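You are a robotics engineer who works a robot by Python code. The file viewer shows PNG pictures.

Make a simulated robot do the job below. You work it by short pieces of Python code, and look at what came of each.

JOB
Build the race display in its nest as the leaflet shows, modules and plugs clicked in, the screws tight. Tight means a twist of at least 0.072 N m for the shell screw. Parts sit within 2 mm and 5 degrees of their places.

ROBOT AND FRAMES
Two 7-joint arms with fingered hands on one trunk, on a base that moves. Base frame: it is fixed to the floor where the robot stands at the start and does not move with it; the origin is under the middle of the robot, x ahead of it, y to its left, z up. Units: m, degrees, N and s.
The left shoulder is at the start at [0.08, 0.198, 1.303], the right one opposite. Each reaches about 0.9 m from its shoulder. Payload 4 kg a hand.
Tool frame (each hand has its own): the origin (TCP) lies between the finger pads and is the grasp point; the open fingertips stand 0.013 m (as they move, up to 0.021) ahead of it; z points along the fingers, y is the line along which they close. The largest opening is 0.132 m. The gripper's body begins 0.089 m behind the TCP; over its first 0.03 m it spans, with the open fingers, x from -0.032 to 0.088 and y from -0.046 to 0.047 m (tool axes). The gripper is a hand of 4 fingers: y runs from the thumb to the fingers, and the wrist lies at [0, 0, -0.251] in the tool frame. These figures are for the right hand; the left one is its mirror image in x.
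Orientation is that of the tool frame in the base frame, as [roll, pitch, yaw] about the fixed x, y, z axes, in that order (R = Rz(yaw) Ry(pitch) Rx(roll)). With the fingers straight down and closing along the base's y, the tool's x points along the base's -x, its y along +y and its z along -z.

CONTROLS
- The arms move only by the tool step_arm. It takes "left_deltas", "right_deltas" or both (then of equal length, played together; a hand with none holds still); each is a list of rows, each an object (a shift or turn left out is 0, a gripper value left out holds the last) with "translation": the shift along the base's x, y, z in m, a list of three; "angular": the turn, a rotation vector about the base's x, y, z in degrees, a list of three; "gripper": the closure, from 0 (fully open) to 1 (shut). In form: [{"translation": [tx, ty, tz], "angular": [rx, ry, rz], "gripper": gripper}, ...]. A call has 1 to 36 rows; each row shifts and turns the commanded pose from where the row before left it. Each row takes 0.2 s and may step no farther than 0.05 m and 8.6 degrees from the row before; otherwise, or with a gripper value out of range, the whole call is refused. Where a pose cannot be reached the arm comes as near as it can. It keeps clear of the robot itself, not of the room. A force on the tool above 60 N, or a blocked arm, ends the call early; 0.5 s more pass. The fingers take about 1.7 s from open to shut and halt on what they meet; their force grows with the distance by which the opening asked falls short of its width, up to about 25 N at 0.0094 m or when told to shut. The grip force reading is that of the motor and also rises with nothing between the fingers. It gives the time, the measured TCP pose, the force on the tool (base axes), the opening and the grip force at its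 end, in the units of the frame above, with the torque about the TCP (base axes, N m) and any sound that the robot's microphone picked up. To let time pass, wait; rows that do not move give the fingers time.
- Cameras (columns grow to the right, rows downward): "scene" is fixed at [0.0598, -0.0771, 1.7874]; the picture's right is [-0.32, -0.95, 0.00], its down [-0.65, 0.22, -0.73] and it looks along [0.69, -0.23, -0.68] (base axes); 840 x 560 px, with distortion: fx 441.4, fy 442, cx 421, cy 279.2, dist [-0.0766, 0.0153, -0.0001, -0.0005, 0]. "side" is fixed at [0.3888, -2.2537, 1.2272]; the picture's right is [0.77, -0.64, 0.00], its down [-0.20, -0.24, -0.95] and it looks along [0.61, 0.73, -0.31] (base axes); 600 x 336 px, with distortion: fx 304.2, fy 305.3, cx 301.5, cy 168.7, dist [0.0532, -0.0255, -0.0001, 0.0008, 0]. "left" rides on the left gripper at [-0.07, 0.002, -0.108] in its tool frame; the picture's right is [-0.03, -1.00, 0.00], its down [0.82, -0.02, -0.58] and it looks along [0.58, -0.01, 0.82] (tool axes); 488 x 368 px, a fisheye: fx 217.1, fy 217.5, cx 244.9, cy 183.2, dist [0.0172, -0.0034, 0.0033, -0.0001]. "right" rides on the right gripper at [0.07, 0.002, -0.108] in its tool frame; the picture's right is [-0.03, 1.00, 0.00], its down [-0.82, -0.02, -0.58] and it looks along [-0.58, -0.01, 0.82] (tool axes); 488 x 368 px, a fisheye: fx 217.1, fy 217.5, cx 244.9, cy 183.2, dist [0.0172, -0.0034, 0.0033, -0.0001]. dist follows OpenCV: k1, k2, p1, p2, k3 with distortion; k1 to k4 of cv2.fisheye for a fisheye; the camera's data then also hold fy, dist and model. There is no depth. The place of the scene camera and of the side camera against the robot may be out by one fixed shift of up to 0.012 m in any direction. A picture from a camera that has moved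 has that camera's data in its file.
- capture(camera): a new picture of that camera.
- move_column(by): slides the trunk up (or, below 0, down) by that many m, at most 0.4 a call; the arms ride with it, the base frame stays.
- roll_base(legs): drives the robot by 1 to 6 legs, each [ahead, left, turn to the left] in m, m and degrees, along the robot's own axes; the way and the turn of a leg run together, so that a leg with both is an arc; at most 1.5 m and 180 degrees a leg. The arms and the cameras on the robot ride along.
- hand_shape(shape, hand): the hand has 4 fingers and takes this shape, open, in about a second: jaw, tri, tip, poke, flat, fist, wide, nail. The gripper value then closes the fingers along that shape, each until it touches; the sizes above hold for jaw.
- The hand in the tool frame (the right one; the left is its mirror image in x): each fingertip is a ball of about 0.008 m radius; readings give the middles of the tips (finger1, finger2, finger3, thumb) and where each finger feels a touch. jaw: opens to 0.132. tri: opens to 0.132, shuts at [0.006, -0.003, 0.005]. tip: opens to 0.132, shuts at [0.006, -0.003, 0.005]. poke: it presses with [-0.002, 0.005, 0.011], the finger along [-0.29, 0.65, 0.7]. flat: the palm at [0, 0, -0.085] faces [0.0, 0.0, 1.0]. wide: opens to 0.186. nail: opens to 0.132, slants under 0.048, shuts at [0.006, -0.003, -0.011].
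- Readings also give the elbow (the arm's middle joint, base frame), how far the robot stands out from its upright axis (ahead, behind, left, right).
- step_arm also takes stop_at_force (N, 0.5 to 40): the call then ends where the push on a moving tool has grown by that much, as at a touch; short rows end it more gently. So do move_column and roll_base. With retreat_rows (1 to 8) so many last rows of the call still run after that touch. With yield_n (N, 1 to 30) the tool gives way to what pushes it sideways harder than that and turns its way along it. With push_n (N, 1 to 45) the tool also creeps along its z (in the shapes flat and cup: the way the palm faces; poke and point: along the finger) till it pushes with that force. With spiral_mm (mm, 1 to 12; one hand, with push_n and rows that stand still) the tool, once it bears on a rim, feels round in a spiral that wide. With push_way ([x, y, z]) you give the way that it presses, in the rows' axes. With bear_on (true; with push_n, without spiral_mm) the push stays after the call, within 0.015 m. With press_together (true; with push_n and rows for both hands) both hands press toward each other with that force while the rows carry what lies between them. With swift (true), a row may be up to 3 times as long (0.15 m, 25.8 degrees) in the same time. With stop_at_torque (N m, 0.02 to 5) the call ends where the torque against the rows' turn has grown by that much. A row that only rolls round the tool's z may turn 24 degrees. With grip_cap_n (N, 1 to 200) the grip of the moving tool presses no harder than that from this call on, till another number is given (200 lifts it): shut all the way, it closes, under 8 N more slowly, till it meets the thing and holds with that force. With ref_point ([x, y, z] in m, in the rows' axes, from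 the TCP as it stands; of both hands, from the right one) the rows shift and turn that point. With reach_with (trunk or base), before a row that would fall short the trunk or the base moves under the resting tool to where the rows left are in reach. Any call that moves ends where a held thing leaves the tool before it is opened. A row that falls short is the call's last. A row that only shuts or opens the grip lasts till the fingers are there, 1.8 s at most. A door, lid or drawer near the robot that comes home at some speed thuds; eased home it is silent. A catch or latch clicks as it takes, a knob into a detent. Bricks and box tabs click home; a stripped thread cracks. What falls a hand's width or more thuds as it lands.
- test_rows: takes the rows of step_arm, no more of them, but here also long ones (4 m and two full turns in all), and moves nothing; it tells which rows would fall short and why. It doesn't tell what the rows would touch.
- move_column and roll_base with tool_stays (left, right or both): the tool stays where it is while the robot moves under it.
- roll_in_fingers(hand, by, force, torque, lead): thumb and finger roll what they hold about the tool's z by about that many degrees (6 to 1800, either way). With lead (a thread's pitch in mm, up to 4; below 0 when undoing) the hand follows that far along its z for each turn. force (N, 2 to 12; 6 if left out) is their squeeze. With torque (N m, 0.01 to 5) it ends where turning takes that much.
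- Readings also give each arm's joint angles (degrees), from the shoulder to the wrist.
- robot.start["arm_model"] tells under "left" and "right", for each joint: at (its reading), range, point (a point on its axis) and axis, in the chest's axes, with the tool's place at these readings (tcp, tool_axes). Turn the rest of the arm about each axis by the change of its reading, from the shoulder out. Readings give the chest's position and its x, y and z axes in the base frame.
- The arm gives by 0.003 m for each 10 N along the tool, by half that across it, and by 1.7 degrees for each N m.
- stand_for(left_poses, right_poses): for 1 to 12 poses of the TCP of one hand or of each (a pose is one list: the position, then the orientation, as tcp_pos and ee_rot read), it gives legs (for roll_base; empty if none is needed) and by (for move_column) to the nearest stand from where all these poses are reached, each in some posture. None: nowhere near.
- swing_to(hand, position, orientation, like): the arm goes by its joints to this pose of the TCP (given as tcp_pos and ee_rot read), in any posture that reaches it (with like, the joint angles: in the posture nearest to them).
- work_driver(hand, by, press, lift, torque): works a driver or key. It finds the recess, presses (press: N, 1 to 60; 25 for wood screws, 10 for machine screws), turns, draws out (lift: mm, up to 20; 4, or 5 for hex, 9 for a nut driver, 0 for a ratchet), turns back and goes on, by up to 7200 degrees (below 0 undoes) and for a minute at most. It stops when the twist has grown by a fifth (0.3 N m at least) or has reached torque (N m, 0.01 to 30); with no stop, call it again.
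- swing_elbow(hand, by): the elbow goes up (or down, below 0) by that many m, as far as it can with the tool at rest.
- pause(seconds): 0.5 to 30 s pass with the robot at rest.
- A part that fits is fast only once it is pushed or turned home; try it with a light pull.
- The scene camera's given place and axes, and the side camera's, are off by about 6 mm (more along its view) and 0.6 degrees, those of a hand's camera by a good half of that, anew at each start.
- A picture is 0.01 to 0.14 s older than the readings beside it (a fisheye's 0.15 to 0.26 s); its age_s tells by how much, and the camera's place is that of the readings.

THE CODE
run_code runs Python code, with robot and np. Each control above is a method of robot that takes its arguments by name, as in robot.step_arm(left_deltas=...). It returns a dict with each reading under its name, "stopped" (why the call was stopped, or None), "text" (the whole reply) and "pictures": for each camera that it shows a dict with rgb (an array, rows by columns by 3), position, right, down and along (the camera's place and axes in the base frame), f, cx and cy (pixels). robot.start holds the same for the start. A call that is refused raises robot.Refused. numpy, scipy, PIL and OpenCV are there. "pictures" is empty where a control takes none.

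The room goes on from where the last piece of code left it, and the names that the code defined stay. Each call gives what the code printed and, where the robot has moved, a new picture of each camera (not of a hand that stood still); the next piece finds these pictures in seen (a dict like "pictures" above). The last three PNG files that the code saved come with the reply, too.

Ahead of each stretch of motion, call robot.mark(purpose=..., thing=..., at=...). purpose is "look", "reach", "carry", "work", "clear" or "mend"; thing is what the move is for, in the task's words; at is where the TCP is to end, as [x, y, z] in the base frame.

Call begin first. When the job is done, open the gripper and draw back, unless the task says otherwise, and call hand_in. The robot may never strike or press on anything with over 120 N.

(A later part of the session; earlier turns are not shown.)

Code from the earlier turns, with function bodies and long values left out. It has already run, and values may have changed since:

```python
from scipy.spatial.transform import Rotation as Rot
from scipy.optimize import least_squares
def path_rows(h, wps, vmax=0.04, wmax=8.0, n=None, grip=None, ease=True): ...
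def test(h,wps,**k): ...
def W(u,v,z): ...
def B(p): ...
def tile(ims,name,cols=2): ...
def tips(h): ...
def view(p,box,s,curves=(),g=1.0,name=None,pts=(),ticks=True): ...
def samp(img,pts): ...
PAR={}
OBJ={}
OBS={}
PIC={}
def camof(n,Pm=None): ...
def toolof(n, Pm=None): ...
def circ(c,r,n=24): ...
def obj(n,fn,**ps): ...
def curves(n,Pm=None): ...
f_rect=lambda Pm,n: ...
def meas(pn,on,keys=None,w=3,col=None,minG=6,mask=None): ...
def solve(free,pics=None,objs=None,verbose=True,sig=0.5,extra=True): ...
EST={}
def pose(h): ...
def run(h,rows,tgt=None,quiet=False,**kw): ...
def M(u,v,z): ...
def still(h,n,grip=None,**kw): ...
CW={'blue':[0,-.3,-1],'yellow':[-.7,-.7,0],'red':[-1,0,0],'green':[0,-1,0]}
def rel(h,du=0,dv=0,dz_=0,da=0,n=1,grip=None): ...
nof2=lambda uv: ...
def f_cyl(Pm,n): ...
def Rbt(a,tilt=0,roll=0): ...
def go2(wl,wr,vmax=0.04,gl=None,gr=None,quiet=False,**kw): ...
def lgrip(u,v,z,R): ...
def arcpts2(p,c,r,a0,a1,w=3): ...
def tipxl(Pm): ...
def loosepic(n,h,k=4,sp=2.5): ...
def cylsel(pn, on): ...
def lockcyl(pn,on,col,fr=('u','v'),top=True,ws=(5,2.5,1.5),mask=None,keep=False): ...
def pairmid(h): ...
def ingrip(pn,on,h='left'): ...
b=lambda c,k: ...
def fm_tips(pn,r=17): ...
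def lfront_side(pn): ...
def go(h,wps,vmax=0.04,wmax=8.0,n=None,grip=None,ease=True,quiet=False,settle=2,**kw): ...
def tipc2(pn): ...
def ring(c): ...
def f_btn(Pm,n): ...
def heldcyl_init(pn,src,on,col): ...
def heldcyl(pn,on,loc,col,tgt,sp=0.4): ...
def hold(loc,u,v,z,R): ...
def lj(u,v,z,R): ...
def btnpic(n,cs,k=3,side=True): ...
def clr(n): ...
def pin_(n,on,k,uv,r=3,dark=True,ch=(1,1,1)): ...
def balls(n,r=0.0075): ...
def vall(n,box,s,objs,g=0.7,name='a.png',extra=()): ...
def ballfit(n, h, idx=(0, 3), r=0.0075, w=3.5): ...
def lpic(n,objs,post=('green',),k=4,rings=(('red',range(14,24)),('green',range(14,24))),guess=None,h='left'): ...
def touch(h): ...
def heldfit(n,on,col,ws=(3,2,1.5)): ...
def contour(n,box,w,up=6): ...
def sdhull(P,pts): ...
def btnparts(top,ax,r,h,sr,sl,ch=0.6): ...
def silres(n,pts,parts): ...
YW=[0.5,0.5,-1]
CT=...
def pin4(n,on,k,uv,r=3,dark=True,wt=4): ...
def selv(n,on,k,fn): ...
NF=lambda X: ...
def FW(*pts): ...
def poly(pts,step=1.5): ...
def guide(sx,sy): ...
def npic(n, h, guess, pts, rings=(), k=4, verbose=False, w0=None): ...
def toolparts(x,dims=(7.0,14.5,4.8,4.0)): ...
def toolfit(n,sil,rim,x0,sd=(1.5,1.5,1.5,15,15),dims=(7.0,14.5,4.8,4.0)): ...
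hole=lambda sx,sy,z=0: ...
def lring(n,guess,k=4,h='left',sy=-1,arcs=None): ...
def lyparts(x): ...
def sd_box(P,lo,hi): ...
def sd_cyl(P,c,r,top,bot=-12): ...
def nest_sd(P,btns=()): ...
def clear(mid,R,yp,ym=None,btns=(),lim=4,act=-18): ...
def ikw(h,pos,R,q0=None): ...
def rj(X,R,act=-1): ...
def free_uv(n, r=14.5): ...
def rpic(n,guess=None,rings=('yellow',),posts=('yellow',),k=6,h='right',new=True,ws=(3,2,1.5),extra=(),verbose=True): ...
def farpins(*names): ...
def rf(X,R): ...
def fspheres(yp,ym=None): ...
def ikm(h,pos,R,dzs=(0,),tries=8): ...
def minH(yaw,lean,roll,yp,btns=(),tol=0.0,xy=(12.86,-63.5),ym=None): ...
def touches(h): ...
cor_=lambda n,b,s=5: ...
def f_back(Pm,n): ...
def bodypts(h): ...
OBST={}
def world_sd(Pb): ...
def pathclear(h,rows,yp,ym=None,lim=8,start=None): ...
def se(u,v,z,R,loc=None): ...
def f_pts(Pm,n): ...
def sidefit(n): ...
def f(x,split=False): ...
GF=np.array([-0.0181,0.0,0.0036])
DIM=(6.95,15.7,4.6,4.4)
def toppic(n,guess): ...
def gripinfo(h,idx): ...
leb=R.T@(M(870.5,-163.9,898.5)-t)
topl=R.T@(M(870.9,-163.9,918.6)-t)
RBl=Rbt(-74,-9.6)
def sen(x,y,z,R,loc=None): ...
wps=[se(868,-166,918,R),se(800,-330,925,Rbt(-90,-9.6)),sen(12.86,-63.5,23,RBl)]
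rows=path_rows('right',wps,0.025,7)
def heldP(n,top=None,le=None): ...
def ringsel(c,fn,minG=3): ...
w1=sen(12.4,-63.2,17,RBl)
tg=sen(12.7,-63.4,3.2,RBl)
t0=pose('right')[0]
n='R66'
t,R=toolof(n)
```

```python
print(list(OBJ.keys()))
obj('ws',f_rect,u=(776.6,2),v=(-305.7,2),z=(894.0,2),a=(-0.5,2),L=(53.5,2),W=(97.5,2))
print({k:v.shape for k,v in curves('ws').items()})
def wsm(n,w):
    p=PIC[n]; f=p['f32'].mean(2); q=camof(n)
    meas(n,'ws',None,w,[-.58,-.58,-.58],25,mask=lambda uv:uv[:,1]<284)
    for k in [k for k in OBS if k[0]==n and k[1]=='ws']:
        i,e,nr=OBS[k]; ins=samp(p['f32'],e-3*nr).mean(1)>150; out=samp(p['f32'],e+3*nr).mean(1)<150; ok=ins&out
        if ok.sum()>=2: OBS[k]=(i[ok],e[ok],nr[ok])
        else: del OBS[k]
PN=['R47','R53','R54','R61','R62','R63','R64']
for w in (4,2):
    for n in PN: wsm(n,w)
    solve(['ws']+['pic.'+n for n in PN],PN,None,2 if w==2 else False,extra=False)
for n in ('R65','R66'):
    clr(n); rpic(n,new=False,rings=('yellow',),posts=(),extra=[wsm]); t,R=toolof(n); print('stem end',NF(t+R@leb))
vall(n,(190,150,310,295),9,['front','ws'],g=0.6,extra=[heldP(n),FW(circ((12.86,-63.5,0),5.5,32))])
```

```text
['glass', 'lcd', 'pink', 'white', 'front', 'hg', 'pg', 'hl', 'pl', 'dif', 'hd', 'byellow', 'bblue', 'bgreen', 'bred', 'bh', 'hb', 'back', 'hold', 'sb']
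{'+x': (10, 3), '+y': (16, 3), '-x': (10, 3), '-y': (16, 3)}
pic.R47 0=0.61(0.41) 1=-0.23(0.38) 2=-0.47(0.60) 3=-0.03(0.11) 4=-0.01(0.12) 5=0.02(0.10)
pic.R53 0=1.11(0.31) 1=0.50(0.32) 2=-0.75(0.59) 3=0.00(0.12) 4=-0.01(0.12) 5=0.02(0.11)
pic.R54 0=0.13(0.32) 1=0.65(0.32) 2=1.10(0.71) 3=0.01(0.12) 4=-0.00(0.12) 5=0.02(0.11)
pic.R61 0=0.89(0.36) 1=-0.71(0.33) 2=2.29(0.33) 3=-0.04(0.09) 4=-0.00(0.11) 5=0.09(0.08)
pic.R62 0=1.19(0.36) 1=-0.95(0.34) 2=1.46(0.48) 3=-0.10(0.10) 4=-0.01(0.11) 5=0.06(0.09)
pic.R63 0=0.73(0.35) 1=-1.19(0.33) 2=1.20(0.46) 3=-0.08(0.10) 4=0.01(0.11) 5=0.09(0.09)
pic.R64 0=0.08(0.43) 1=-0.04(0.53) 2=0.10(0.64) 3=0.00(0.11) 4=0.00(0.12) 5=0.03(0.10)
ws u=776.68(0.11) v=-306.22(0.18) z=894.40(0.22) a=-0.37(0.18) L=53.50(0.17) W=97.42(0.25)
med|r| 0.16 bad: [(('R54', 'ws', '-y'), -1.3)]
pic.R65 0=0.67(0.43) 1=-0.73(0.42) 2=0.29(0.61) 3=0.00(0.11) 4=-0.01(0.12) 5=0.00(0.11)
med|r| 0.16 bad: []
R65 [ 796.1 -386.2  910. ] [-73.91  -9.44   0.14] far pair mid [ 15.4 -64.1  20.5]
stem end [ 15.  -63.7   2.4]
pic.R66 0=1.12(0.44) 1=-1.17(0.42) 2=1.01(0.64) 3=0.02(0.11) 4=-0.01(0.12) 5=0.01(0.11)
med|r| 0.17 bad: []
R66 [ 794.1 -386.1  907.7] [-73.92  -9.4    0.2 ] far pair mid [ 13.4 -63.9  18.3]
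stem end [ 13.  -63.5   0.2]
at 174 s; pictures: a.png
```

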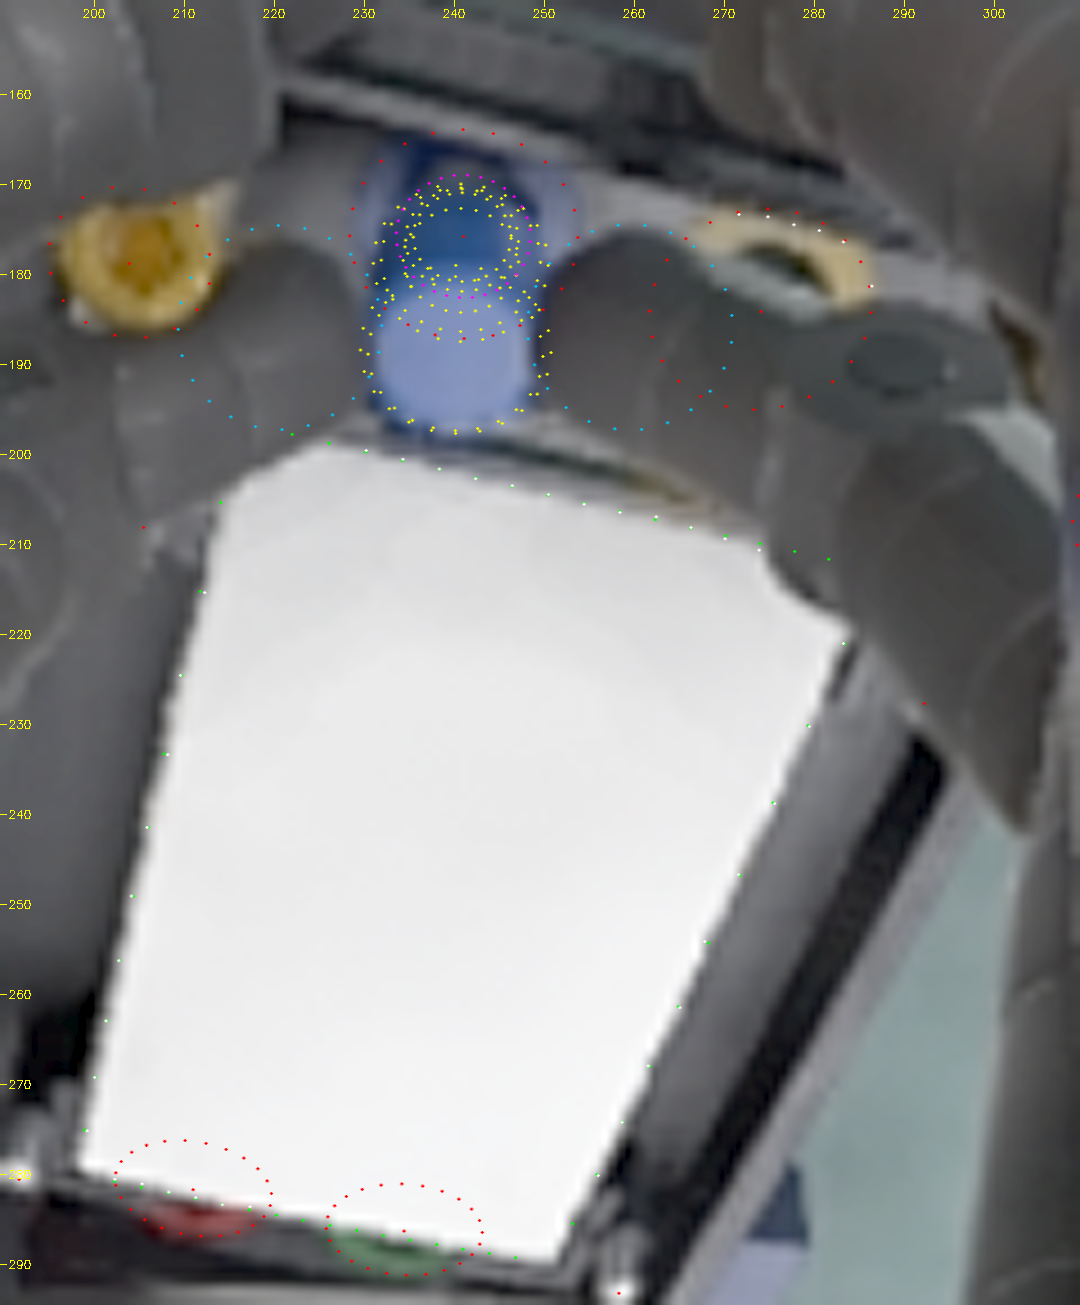

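```python
t0=pose('right')[0]
run('right',rel('right',0,-0.4,-1.3)+rel('right',0,0,-2.0,n=2)+rel('right',n=2),stop_at_force=3)
n='R67'; rpic(n,t0+M(0,-0.4,-3.3),rings=('yellow',),posts=(),extra=[wsm]); t,R=toolof(n)
gripinfo('right',(1,2)); print('stem end',NF(t+R@leb))
vall(n,(205,150,295,210),15,['front'],g=0.6,extra=[heldP(n),FW(circ((12.86,-63.5,0),5.5,32))])
```

```text
t=175.7 right cam [ 795.2 -385.3  904.6] [-73.88  -9.41   0.15] | read [ 794.9 -385.3  903.9] [-73.9  -9.5   0.2]
   F [ 0.7 -0.2 -0.4] T [0.01, 0.02, -0.03] open 0.0015 grip 3.5 q [-26.4, -19.9, 54.8, 64.2, 126.7, 125.0, -34.9]
   > left_mean force: [-0.34, 0.06, -0.13]
   > right_mean force: [-0.16, 0.29, -0.02]
   > right_touch: [-, [-0.0189, 0.0076, 0.0046], [-0.0182, -0.0073, 0.0048], -]
pic.R67 0=-1.19(0.43) 1=-1.77(0.45) 2=0.27(0.68) 3=-0.01(0.12) 4=0.02(0.12) 5=0.03(0.11)
med|r| 0.16 bad: []
R67 [ 793.5 -386.6  904.9] [-73.84  -9.4    0.13] far pair mid [ 12.8 -64.5  15.5]
  tip [-17.7  13.1   4.8] touch [-18.9   7.6   4.6] vec in bench [4.9 2.7 0. ]
  tip [-17.4 -12.6   5.2] touch [-18.2  -7.3   4.8] vec in bench [-5.3 -0.7  0.3]
stem end [ 12.4 -64.1  -2.6]
at 176 s; pictures: scene, right, side, a.png
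```

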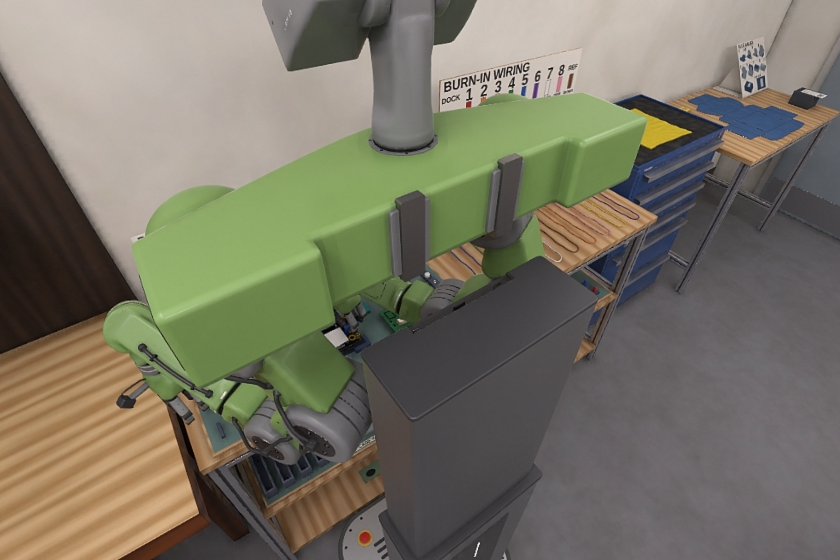

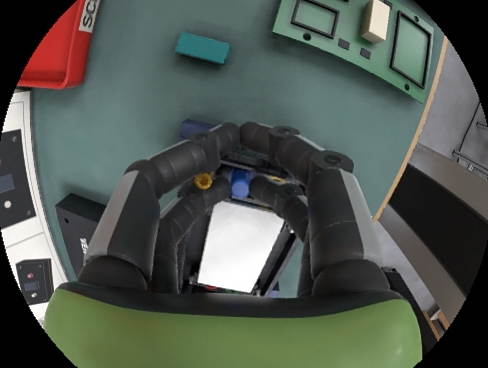

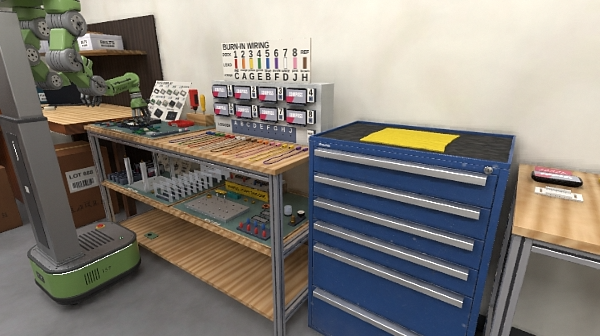

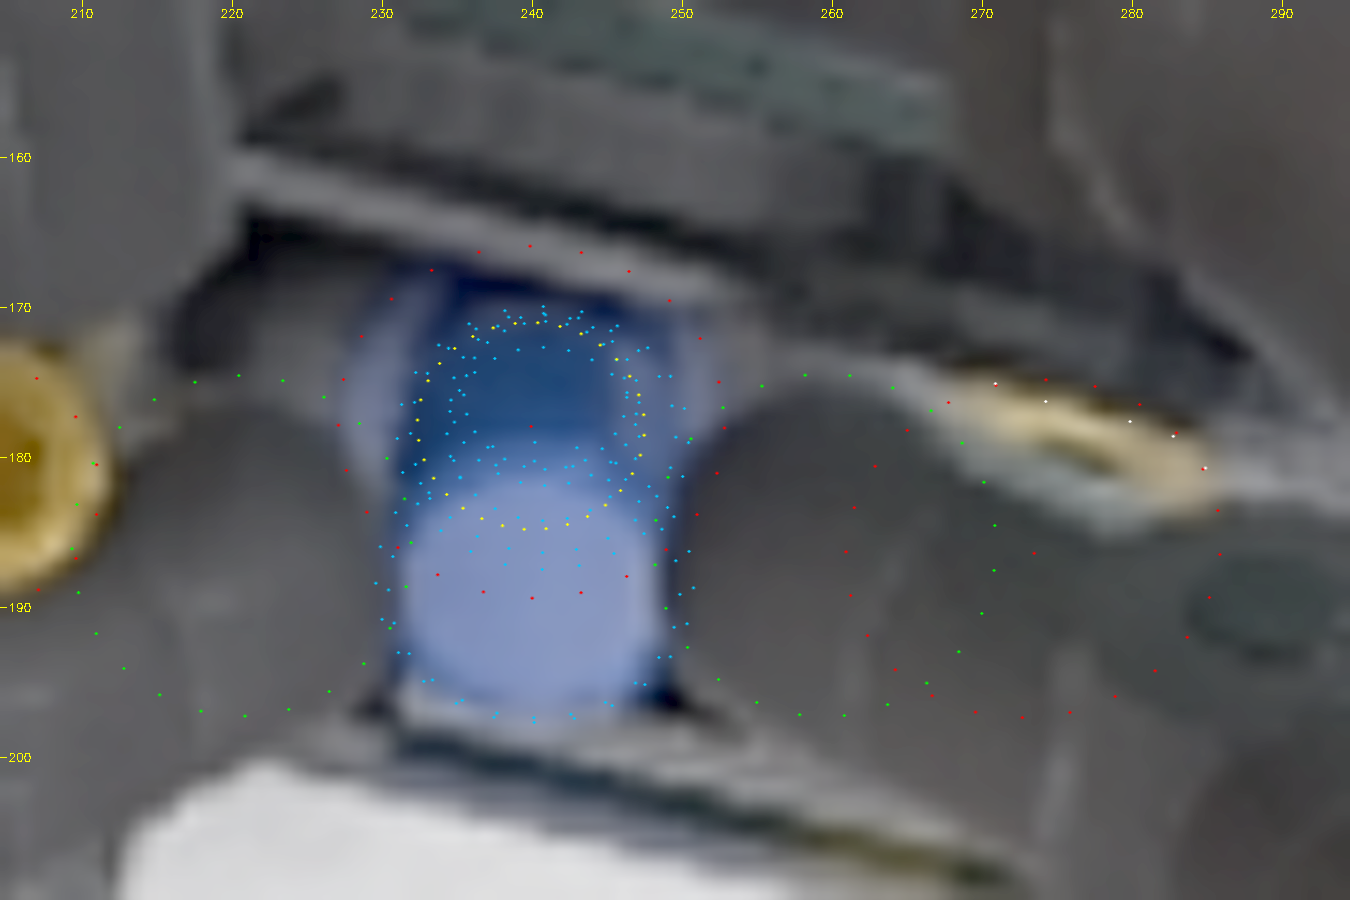

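```python
t0=pose('right')[0]
run('right',rel('right',0.2,0.2,-2.3,n=2)+rel('right',n=3),stop_at_force=3)
n='R68'; rpic(n,t0+M(0.2,0.2,-2.3),rings=(),posts=(),extra=[wsm]); t,R=toolof(n)
gripinfo('right',(1,2)); print('stem end',NF(t+R@leb),[None if c is None else NF(t+R@np.array(c)) for c in touches('right')])
```

```text
t=176.9 right cam [ 794.8 -385.5  902. ] [-73.9   -9.45   0.32] | read [ 794.2 -385.9  900.6] [-73.9  -9.5   0.2]
   F [ 0.3 -0.8  0.2] T [0.02, -0.03, -0.05] open 0.0015 grip 3.4 q [-26.4, -19.8, 54.3, 64.2, 127.1, 124.4, -34.5]
   > left_mean force: [-0.24, 0.08, 0.23]
   > right_mean force: [0.36, -0.64, 0.49]
   > right_touch: [-, [-0.0185, 0.007, 0.0045], [-0.0187, -0.0088, 0.0042], -]
pic.R68 0=-0.05(0.44) 1=-1.12(0.49) 2=-0.01(0.74) 3=-0.01(0.12) 4=-0.00(0.12) 5=0.02(0.11)
med|r| 0.1 bad: []
R68 [ 794.4 -386.5  902. ] [-73.88  -9.46   0.31] far pair mid [ 13.7 -64.4  12.5]
  tip [-17.7  13.1   4.8] touch [-18.5   7.    4.5] vec in bench [5.6 2.5 0.2]
  tip [-17.4 -12.6   5.2] touch [-18.7  -8.8   4.2] vec in bench [-4.1  0.3  0.8]
stem end [ 13.3 -64.   -5.6] [None, array([  6.9, -65.9,  12.9]), array([ 21.9, -61.1,  13.2]), None]
at 177 s; pictures: scene, side
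```

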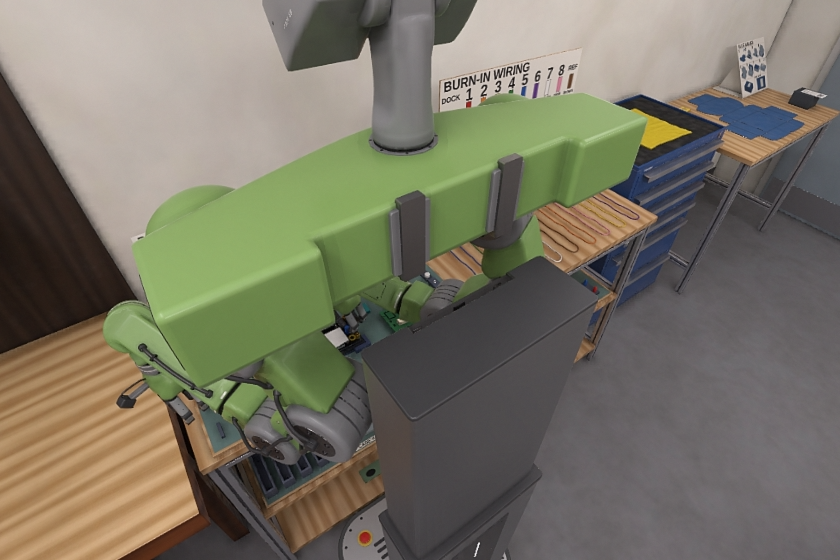

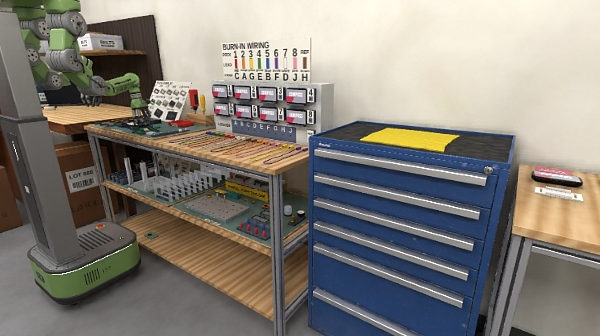

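```python
t0=pose('right')[0]
robot.mark(purpose='clear',thing='blue button',at=(t0+M(-1,1,30)).tolist())
still('right',3,grip=0.872); print(tips('right')*1000)
n='R69'; rpic(n,t0,rings=(),posts=(),extra=[wsm])
tile([view(camof('R68'),(205,155,275,210),12,g=0.6),view(camof(n),(205,155,275,210),12,g=0.6)],'a.png')
```

```text
t=178.6 right cam [ 794.7 -385.2  902.4] [-73.94  -9.41   0.3 ] | read [ 794.2 -385.5  900.9] [-74.   -9.5   0.2]
   F [-1.  -0.7  2.7] T [0.0, 0.03, -0.04] open 0.0172 grip 0.0 q [-26.4, -19.8, 54.3, 64.1, 127.1, 124.5, -34.5]
   > left_mean force: [0.09, 0.05, 0.11]
   > right_mean force: [-0.08, -0.55, 0.87]
   > right_touch: [-, [-0.0119, 0.0179, 0.0089], [-0.0243, -0.0188, 0.0048], -]
[[ 17.3  15.8   4.7]
 [-17.9  16.4   4.2]
 [-18.4 -15.9   5.2]
 [ 18.  -16.3   5.1]]
pic.R69 0=-0.40(0.43) 1=-1.57(0.51) 2=0.01(0.75) 3=-0.02(0.12) 4=0.01(0.12) 5=0.01(0.11)
med|r| 0.16 bad: []
R69 [ 793.8 -386.7  902.4] [-73.93  -9.42   0.29] far pair mid [ 13.2 -64.6  13. ]
at 179 s; pictures: scene, right, side, a.png
```

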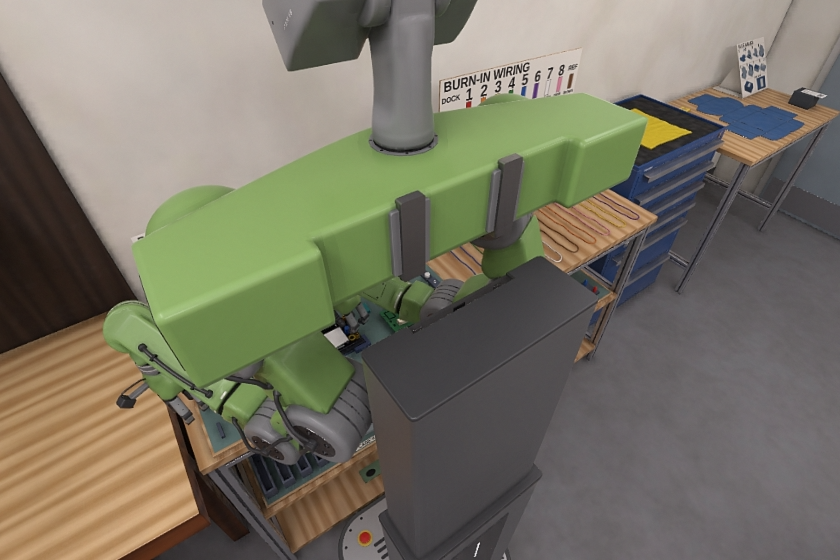

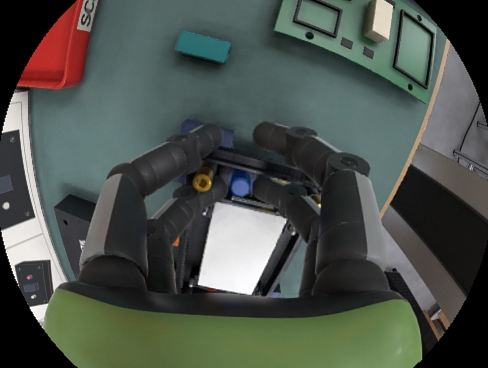

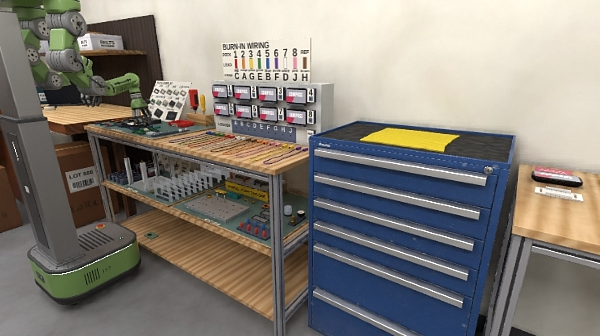

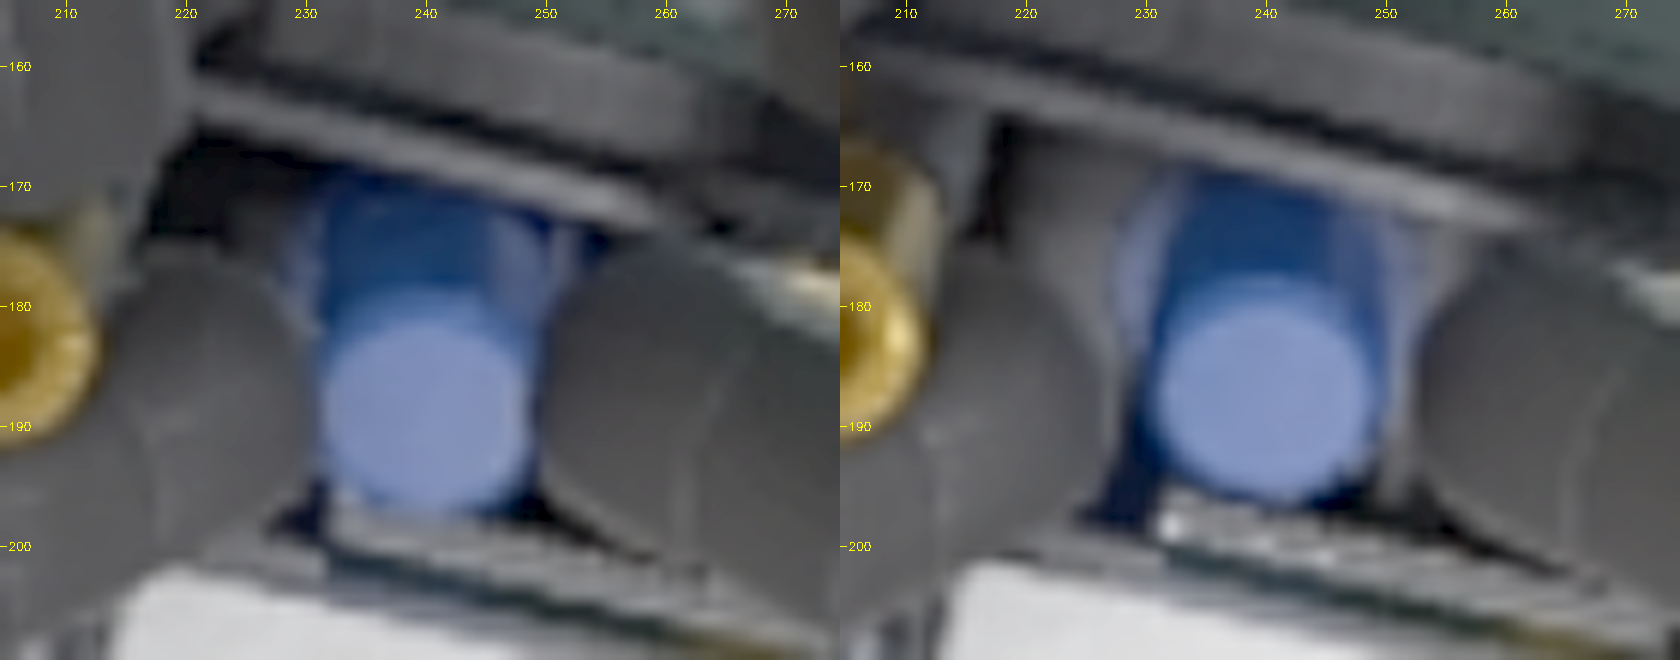

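```python
ysv=OBST.pop('yellow')
def poseclear(h,pos,R,yp,ym=None,lim=9):
    S=np.vstack([fspheres(yp,ym),bodypts(h)]); return {k:round(float((v-S[:,3]).min()),1) for k,v in world_sd(B(pos+S[:,:3]*1e-3@R.T)*1000).items() if (v-S[:,3]).min()<lim and k!='mat'}
GN=np.array([-0.018,0,0.005])
for u in (771,785,800):
  for yaw in (-6,-15,-25,-35):
    best=[]
    for v in np.arange(-200,-172,1.):
        for lean in (-36,):
            for roll in (0,5,-5):
                R_=Rbt(yaw,lean,roll); c=poseclear('right',M(u,v,879.8)-R_@GN,R_,17); best.append((min(c.values(),default=9),v,lean,roll,c))
    print(u,yaw,max(best,key=lambda b:b[0]), 'no roll',max([b for b in best if b[3]==0],key=lambda b:b[0])[:2])
```

```text
771 -6 (-1.0, np.float64(-185.0), -36, -5, {'post': -0.7, 'lip': -0.2, 'floor': 6.6, 'block': 0.5, 'holder': -1.0}) no roll (-2.7, np.float64(-180.0))
771 -15 (-1.4, np.float64(-185.0), -36, -5, {'post': 5.6, 'lip': 2.3, 'floor': 8.1, 'block': -1.4, 'holder': -0.9}) no roll (-1.8, np.float64(-182.0))
771 -25 (-0.4, np.float64(-185.0), -36, -5, {'lip': 5.8, 'block': -0.4, 'holder': -0.3}) no roll (-0.8, np.float64(-182.0))
771 -35 (1.1, np.float64(-186.0), -36, -5, {'lip': 4.0, 'block': 1.3, 'holder': 1.1}) no roll (0.7, np.float64(-183.0))
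785 -6 (-0.8, np.float64(-183.0), -36, 0, {'post': 0.4, 'lip': -0.7, 'floor': 5.1, 'holder': -0.8}) no roll (-0.8, np.float64(-183.0))
785 -15 (0.2, np.float64(-187.0), -36, -5, {'post': 2.7, 'lip': 0.4, 'floor': 7.0, 'block': 6.6, 'holder': 0.2}) no roll (-0.1, np.float64(-184.0))
785 -25 (1.8, np.float64(-189.0), -36, -5, {'post': 6.8, 'lip': 2.0, 'floor': 8.0, 'block': 3.5, 'holder': 1.8}) no roll (1.6, np.float64(-187.0))
785 -35 (2.1, np.float64(-188.0), -36, -5, {'lip': 2.9, 'block': 2.3, 'holder': 2.1}) no roll (1.2, np.float64(-184.0))
800 -6 (-0.8, np.float64(-183.0), -36, 0, {'post': 2.9, 'lip': -0.6, 'floor': 5.2, 'block': 0.7, 'holder': -0.8}) no roll (-0.8, np.float64(-183.0))
800 -15 (0.2, np.float64(-187.0), -36, -5, {'post': 0.4, 'lip': 0.6, 'floor': 7.1, 'block': 2.0, 'holder': 0.2}) no roll (0.0, np.float64(-185.0))
800 -25 (1.2, np.float64(-188.0), -36, -5, {'post': 1.2, 'lip': 3.1, 'floor': 8.7, 'block': 3.9, 'holder': 1.2}) no roll (1.0, np.float64(-185.0))
800 -35 (2.5, np.float64(-189.0), -36, -5, {'post': 2.5, 'lip': 2.5, 'block': 6.1, 'holder': 2.6}) no roll (2.5, np.float64(-186.0))
at 179 s; pictures: none, as the robot has not moved
```

```python
OBST['yellow']=ysv; OBST['blue']=lambda P:sd_cyl(P,ring('blue')[:2],7,896,880)
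RY=Rbt(-7,-20); FB=np.array([-0.0181,0.035,0.0036])
t0,R0=pose('right')
wps=[(t0+M(-0.8,0.8,32),R0),(M(772,-290,945)-Rbt(-45,-15)@GF,Rbt(-45,-15)),(M(769,-212.5,908)-RY@FB,RY)]
rows=path_rows('right',wps,0.022,7)
k0=2
for i,w in enumerate(rows):
    if i>=k0+1: w['gripper']=0.59
print(len(rows),pathclear('right',rows[:3],16.3),pathclear('right',rows[3:],35,start=(t0+sum(np.array(w['translation']) for w in rows[:3]),Rot.from_rotvec(sum(np.array(w['angular']) for w in rows[:3]),degrees=True).as_matrix()@R0)))
print(pathclear('right',rel('right',0,0,-17,n=4)+rel('right',0,30,-2,n=4),35,start=wps[-1],lim=5))
print(robot.test_rows(right_deltas=rows)['text'])
```

```text
13 {'post': (-0.8, 0, 0), 'pin': (6.1, 0, 0), 'guide': (1.1, 0, 0), 'stack': (4.3, 0, 0), 'lip': (1.2, 0, 0), 'blue': (2.1, 0, 0)} {'post': (4.7, 8, 0)}
{'lip': (0.5, 3, 0), 'yellow': (-4.5, 5, 0), 'holder': (4.0, 5, 0)}
every row is in reach
right fingertips at the last pose, as now bent (base frame): [[0.829, 0.034, 0.918], [0.796, 0.028, 0.906], [0.791, 0.06, 0.906], [0.824, 0.065, 0.918]]
at 179 s; pictures: scene, side
```

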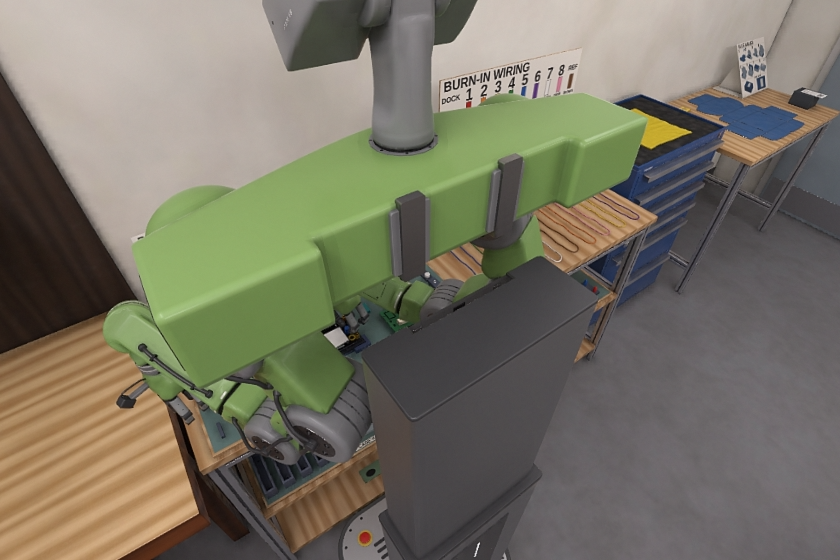

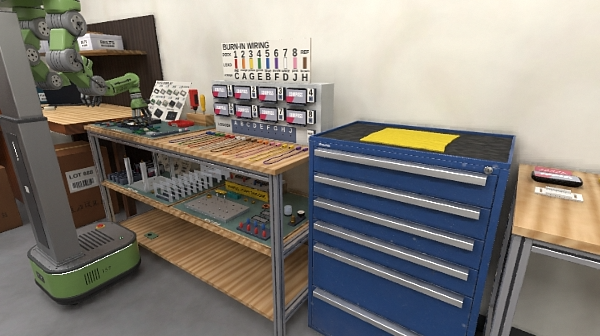

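```python
t0,R0=pose('right')
first=rel('right',-0.3,1.0,5)+rel('right',-0.2,0.3,9)+rel('right',0,0,16)
EST['right']=(t0+M(-0.5,1.3,30),R0)
wps=[(M(778,-335,945)-Rbt(-62,-12)@GF,Rbt(-62,-12)),(M(772,-215,942)-Rbt(-15,-19)@GF,Rbt(-15,-19)),(M(769,-212.5,908)-RY@FB,RY)]
rows=path_rows('right',wps,0.025,7.5,grip=0.59,ease=False); print(pathclear('right',rows,35)); 
for w in rows[:1]: w['gripper']=0.872
EST['right']=(t0,R0)
robot.mark(purpose='mend',thing='yellow button',at=wps[-1][0].tolist())
run('right',first+rows+rel('right',n=3),wps[-1])
n='R70'; clr(n); loosepic(n,'right',5,2); print(tips('right')*1000)
PY=btnparts(M(761.7,-206.9,878.2),W(np.cos(np.radians(-6)),np.sin(np.radians(-6)),0),*DIM)
vall(n,(160,60,440,270),5,['front','hold','back'],g=0.6,extra=[np.vstack(PY)[::2]])
```

```text
{}
t=182.4 right cam [ 789.2 -179.6  917.6] [ -7.06 -19.74  -0.08] | read [ 789.7 -179.5  917.1] [ -7.  -19.8  -0.1] | aim [ 788.9 -179.7  917.6] [ -7. -20.  -0.]
   F [ 0.3 -0.7  0.3] T [-0.01, 0.01, 0.01] open 0.0544 grip 0.1 q [-52.9, -6.8, 51.7, 51.4, 130.0, 104.5, -63.1]
   > left_mean force: [-0.11, -0.03, -0.1]
   > right_mean force: [-0.06, 0.59, -0.22]
[[ 18.2  35.5   5.2]
 [-17.7  35.7   5.3]
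 [-18.4 -35.    4.3]
 [ 18.  -35.2   5.4]]
at 182 s; pictures: scene, right, side, a.png
```

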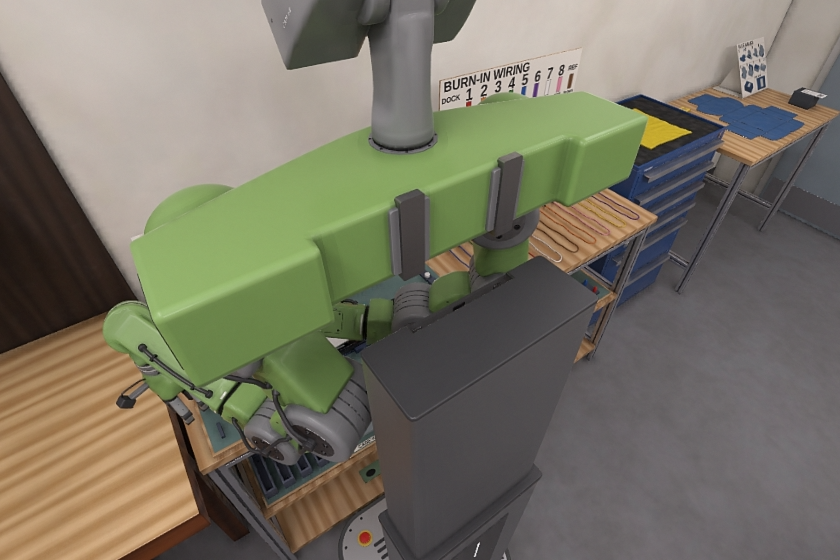

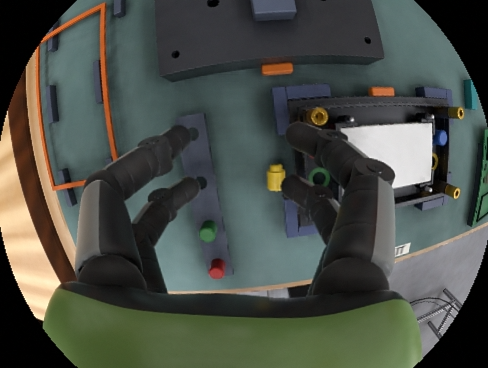

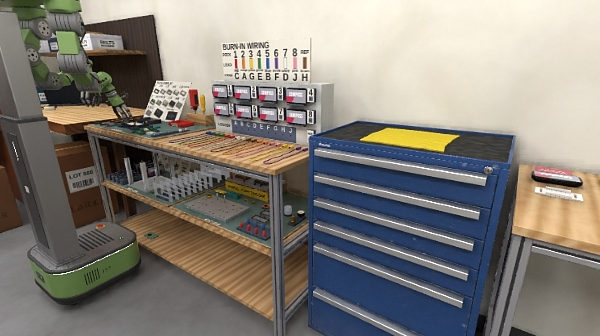

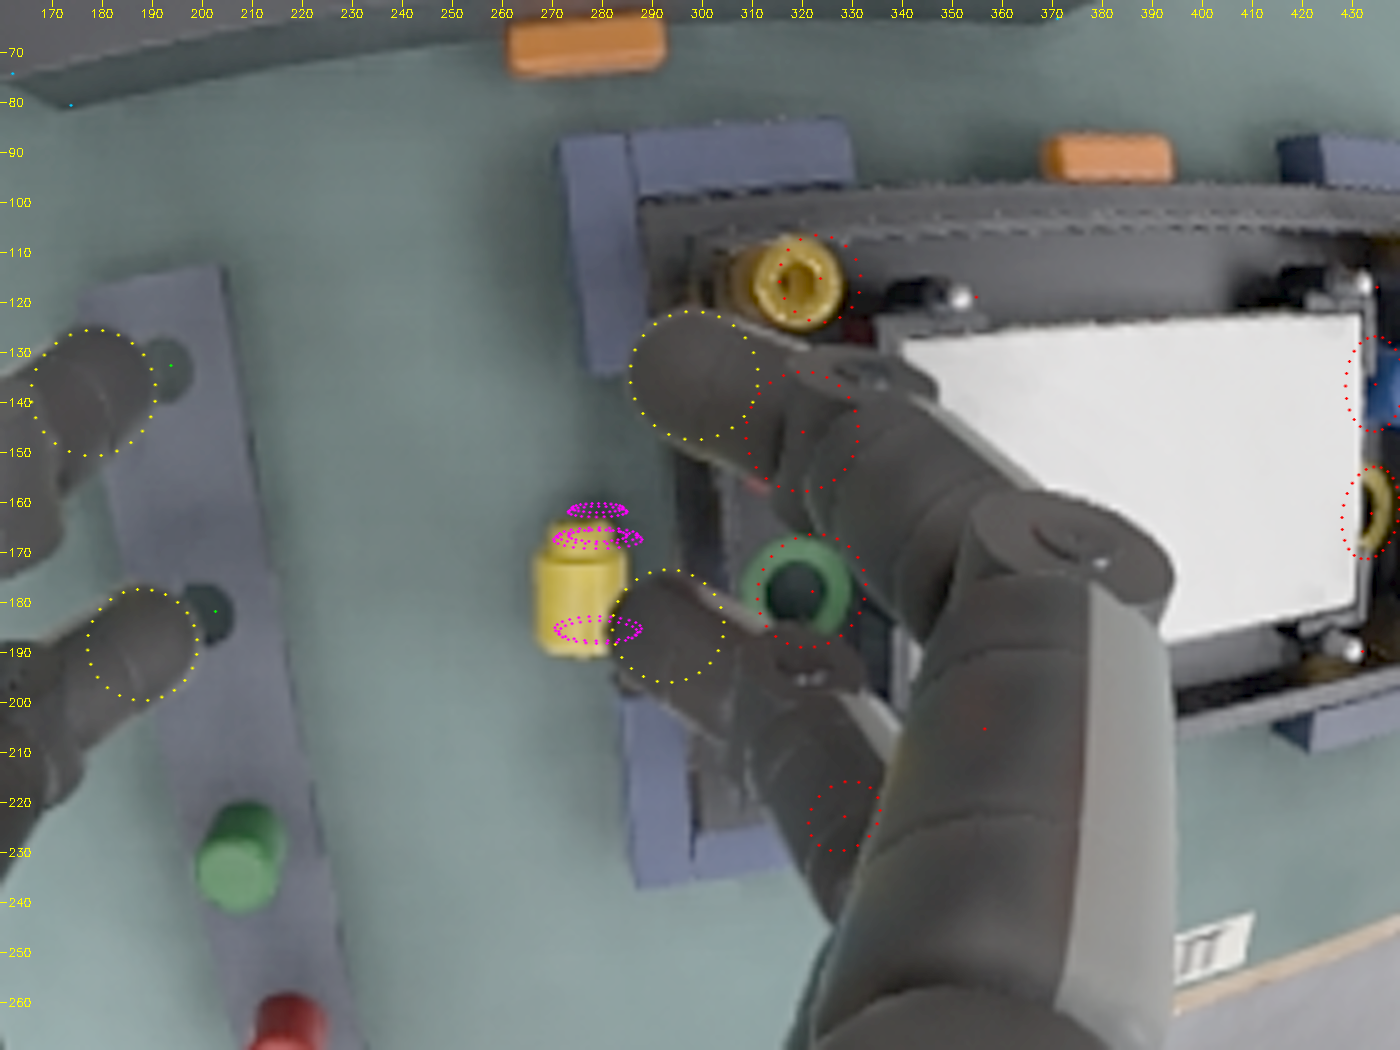

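```python
n='R70'
pin4(n,'front','pc_red',(319.3,116),4,True,2); pin4(n,'front','n_red',(351.7,119),3,False,2); pin4(n,'front','n_blue',(432.5,116.5),3,False,1); pin4(n,'front','n_yellow',(430.3,189.7),3,False,1)
solve(['pic.'+n],[n],None,False,extra=False)
rpic(n,new=False,rings=('green',),posts=('red',),extra=[wsm],ws=(2,1.5))
def lyW(x,dims=None):
    a=np.radians(x[3]); return btnparts(M(*x[:3]),W(np.cos(a),np.sin(a),0),*(dims or DIM),ch=0.8)
c70=contour('R70',(262,158,290,196),YW); c70=c70[~((c70[:,0]>280)&(c70[:,1]>174))]
CT={'L11':CT['L11'],'R61':contour('R61',(170,28,200,64),YW),'R70':c70,'R57':contour('R57',(74,0,134,64),YW),'R60':contour('R60',(56,20,122,88),YW)}
def f(x): P=lyW(x,tuple(x[4:8])); return np.r_[np.concatenate([silres(n,c,P)/(1.0 if n in('R57','R60') else 0.5) for n,c in CT.items()]),(np.array(x[4:8])-DIM)/0.5]
s=least_squares(f,[761,-207,878.2,-6,*DIM],loss='soft_l1',diff_step=1e-5); yx=s.x; print(np.round(s.x,2),np.std(s.fun))
t,R=toolof('R70'); print('ball',np.round(B(t+R@FB)*1000,1))
tile([view(camof(n),b_,sc,[np.vstack(lyW(yx,tuple(yx[4:8])))[::2]],pts=CT[n]) for n,b_,sc in (('R70',(255,155,295,200),12),('R61',(165,25,205,70),12),('R57',(74,0,134,64),8),('R60',(56,20,122,88),7))],'a.png',4)
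```

```text
pic.R70 0=0.86(0.35) 1=-2.28(0.34) 2=1.12(0.61) 3=-0.03(0.11) 4=-0.02(0.12) 5=-0.06(0.10)
med|r| 0.21 bad: [(('R70', 'front', 'pc_red'), 0.6)]
R70 [ 789.4 -182.1  918.7] [ -7.11 -19.75  -0.11] far pair mid [ -3.4 125.5  26.4]
[ 760.43 -206.63  878.05   -6.64    6.85   15.5     4.69    4.11] 1.0753136593693733
ball [ 769.4 -214.9  909.3]
at 182 s; pictures: a.png
```

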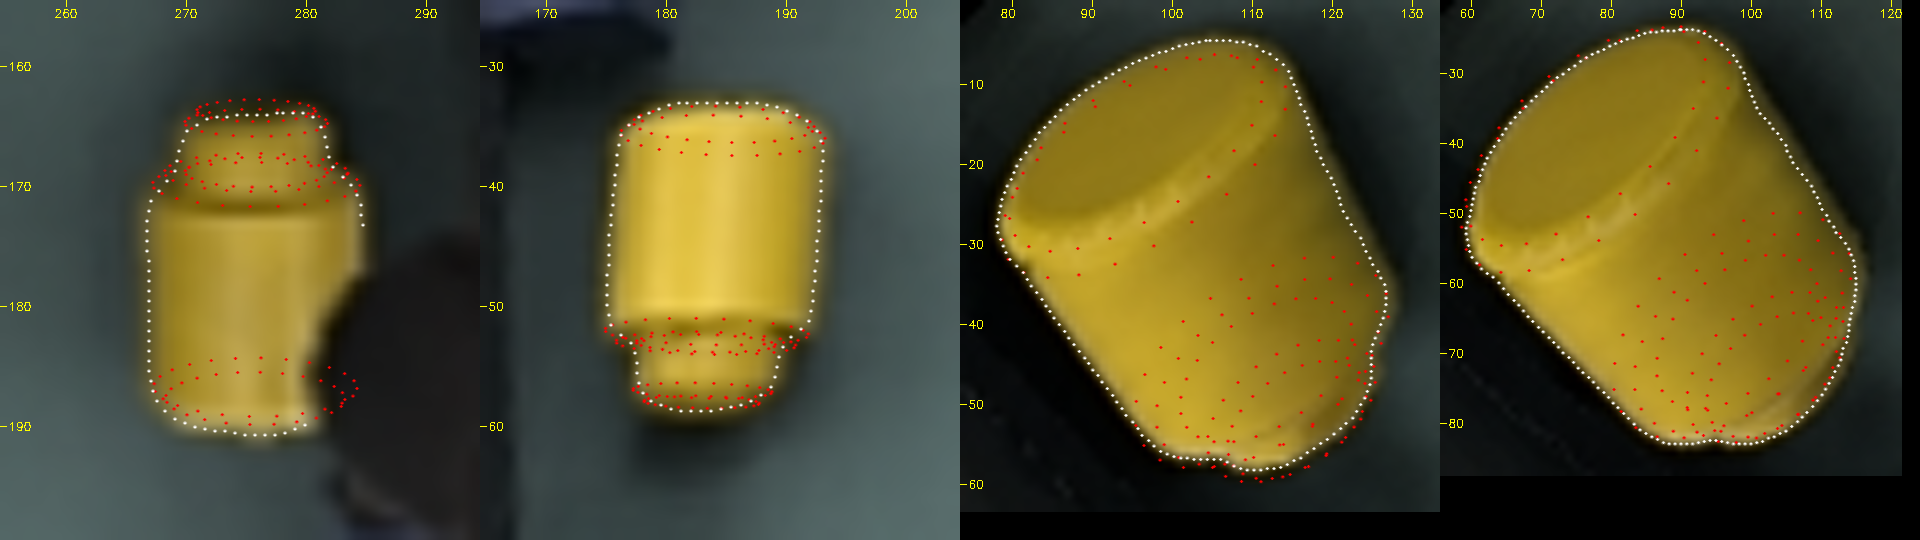

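```python
t0,R0=pose('right')
run('right',rel('right',-2.1,2.7,-9)+rel('right',0,0,-5)+rel('right',0,0,-4.5,n=3)+rel('right',n=2),stop_at_force=2)
n='R71'
def chanpic(n,guess):
    clr(n); loosepic(n,'right',4,1.5); d=(guess-toolof(n)[0])*1000
    for i in range(3): PAR[f'pic.{n}.{i}']=d[i]
    rpic(n,new=False,rings=('green',),posts=('red',),extra=[wsm],ws=(5,3,1.5))
chanpic(n,t0+M(-2.1,2.7,-18.5)); t,R=toolof(n); print('ball',np.round(B(t+R@FB)*1000,1)); gripinfo('right',(0,1,2,3))
vall(n,(200,100,380,240),7,['front','hold'],g=0.6,extra=[np.vstack(lyW(yx))[::2]])
```

```text
t=183.9 right cam [ 787.9 -175.8  903.1] [ -7.09 -19.69  -0.24] | read [ 787.6 -176.   902.3] [ -7.1 -19.8  -0.2]
   F [-0.2 -1.2  1.6] T [-0.05, -0.01, 0.01] open 0.0545 grip 0.0 q [-53.3, -5.3, 49.2, 50.3, 131.0, 102.0, -60.9]
   > right_touch: [-, [-0.0226, 0.0357, 0.0142], -, -]
   > stopped in row 4 (right hand): the force on the tool changed by as much as was asked; the commanded pose now lies on the row's line, as far along as the tool got
pic.R71 0=1.45(0.32) 1=-2.42(0.30) 2=0.70(0.57) 3=-0.01(0.11) 4=-0.02(0.12) 5=-0.04(0.10)
med|r| 0.17 bad: []
R71 [ 788.6 -178.6  903.8] [ -7.12 -19.7   -0.25] far pair mid [ -4.3 129.   11.5]
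ball [ 768.5 -211.3  894.5]
  tip [-17.7  35.7   5.3] touch [-22.6  35.7  14.2] vec in bench [ -1.6   0.2 -10. ]
at 184 s; pictures: scene, right, side, a.png
```

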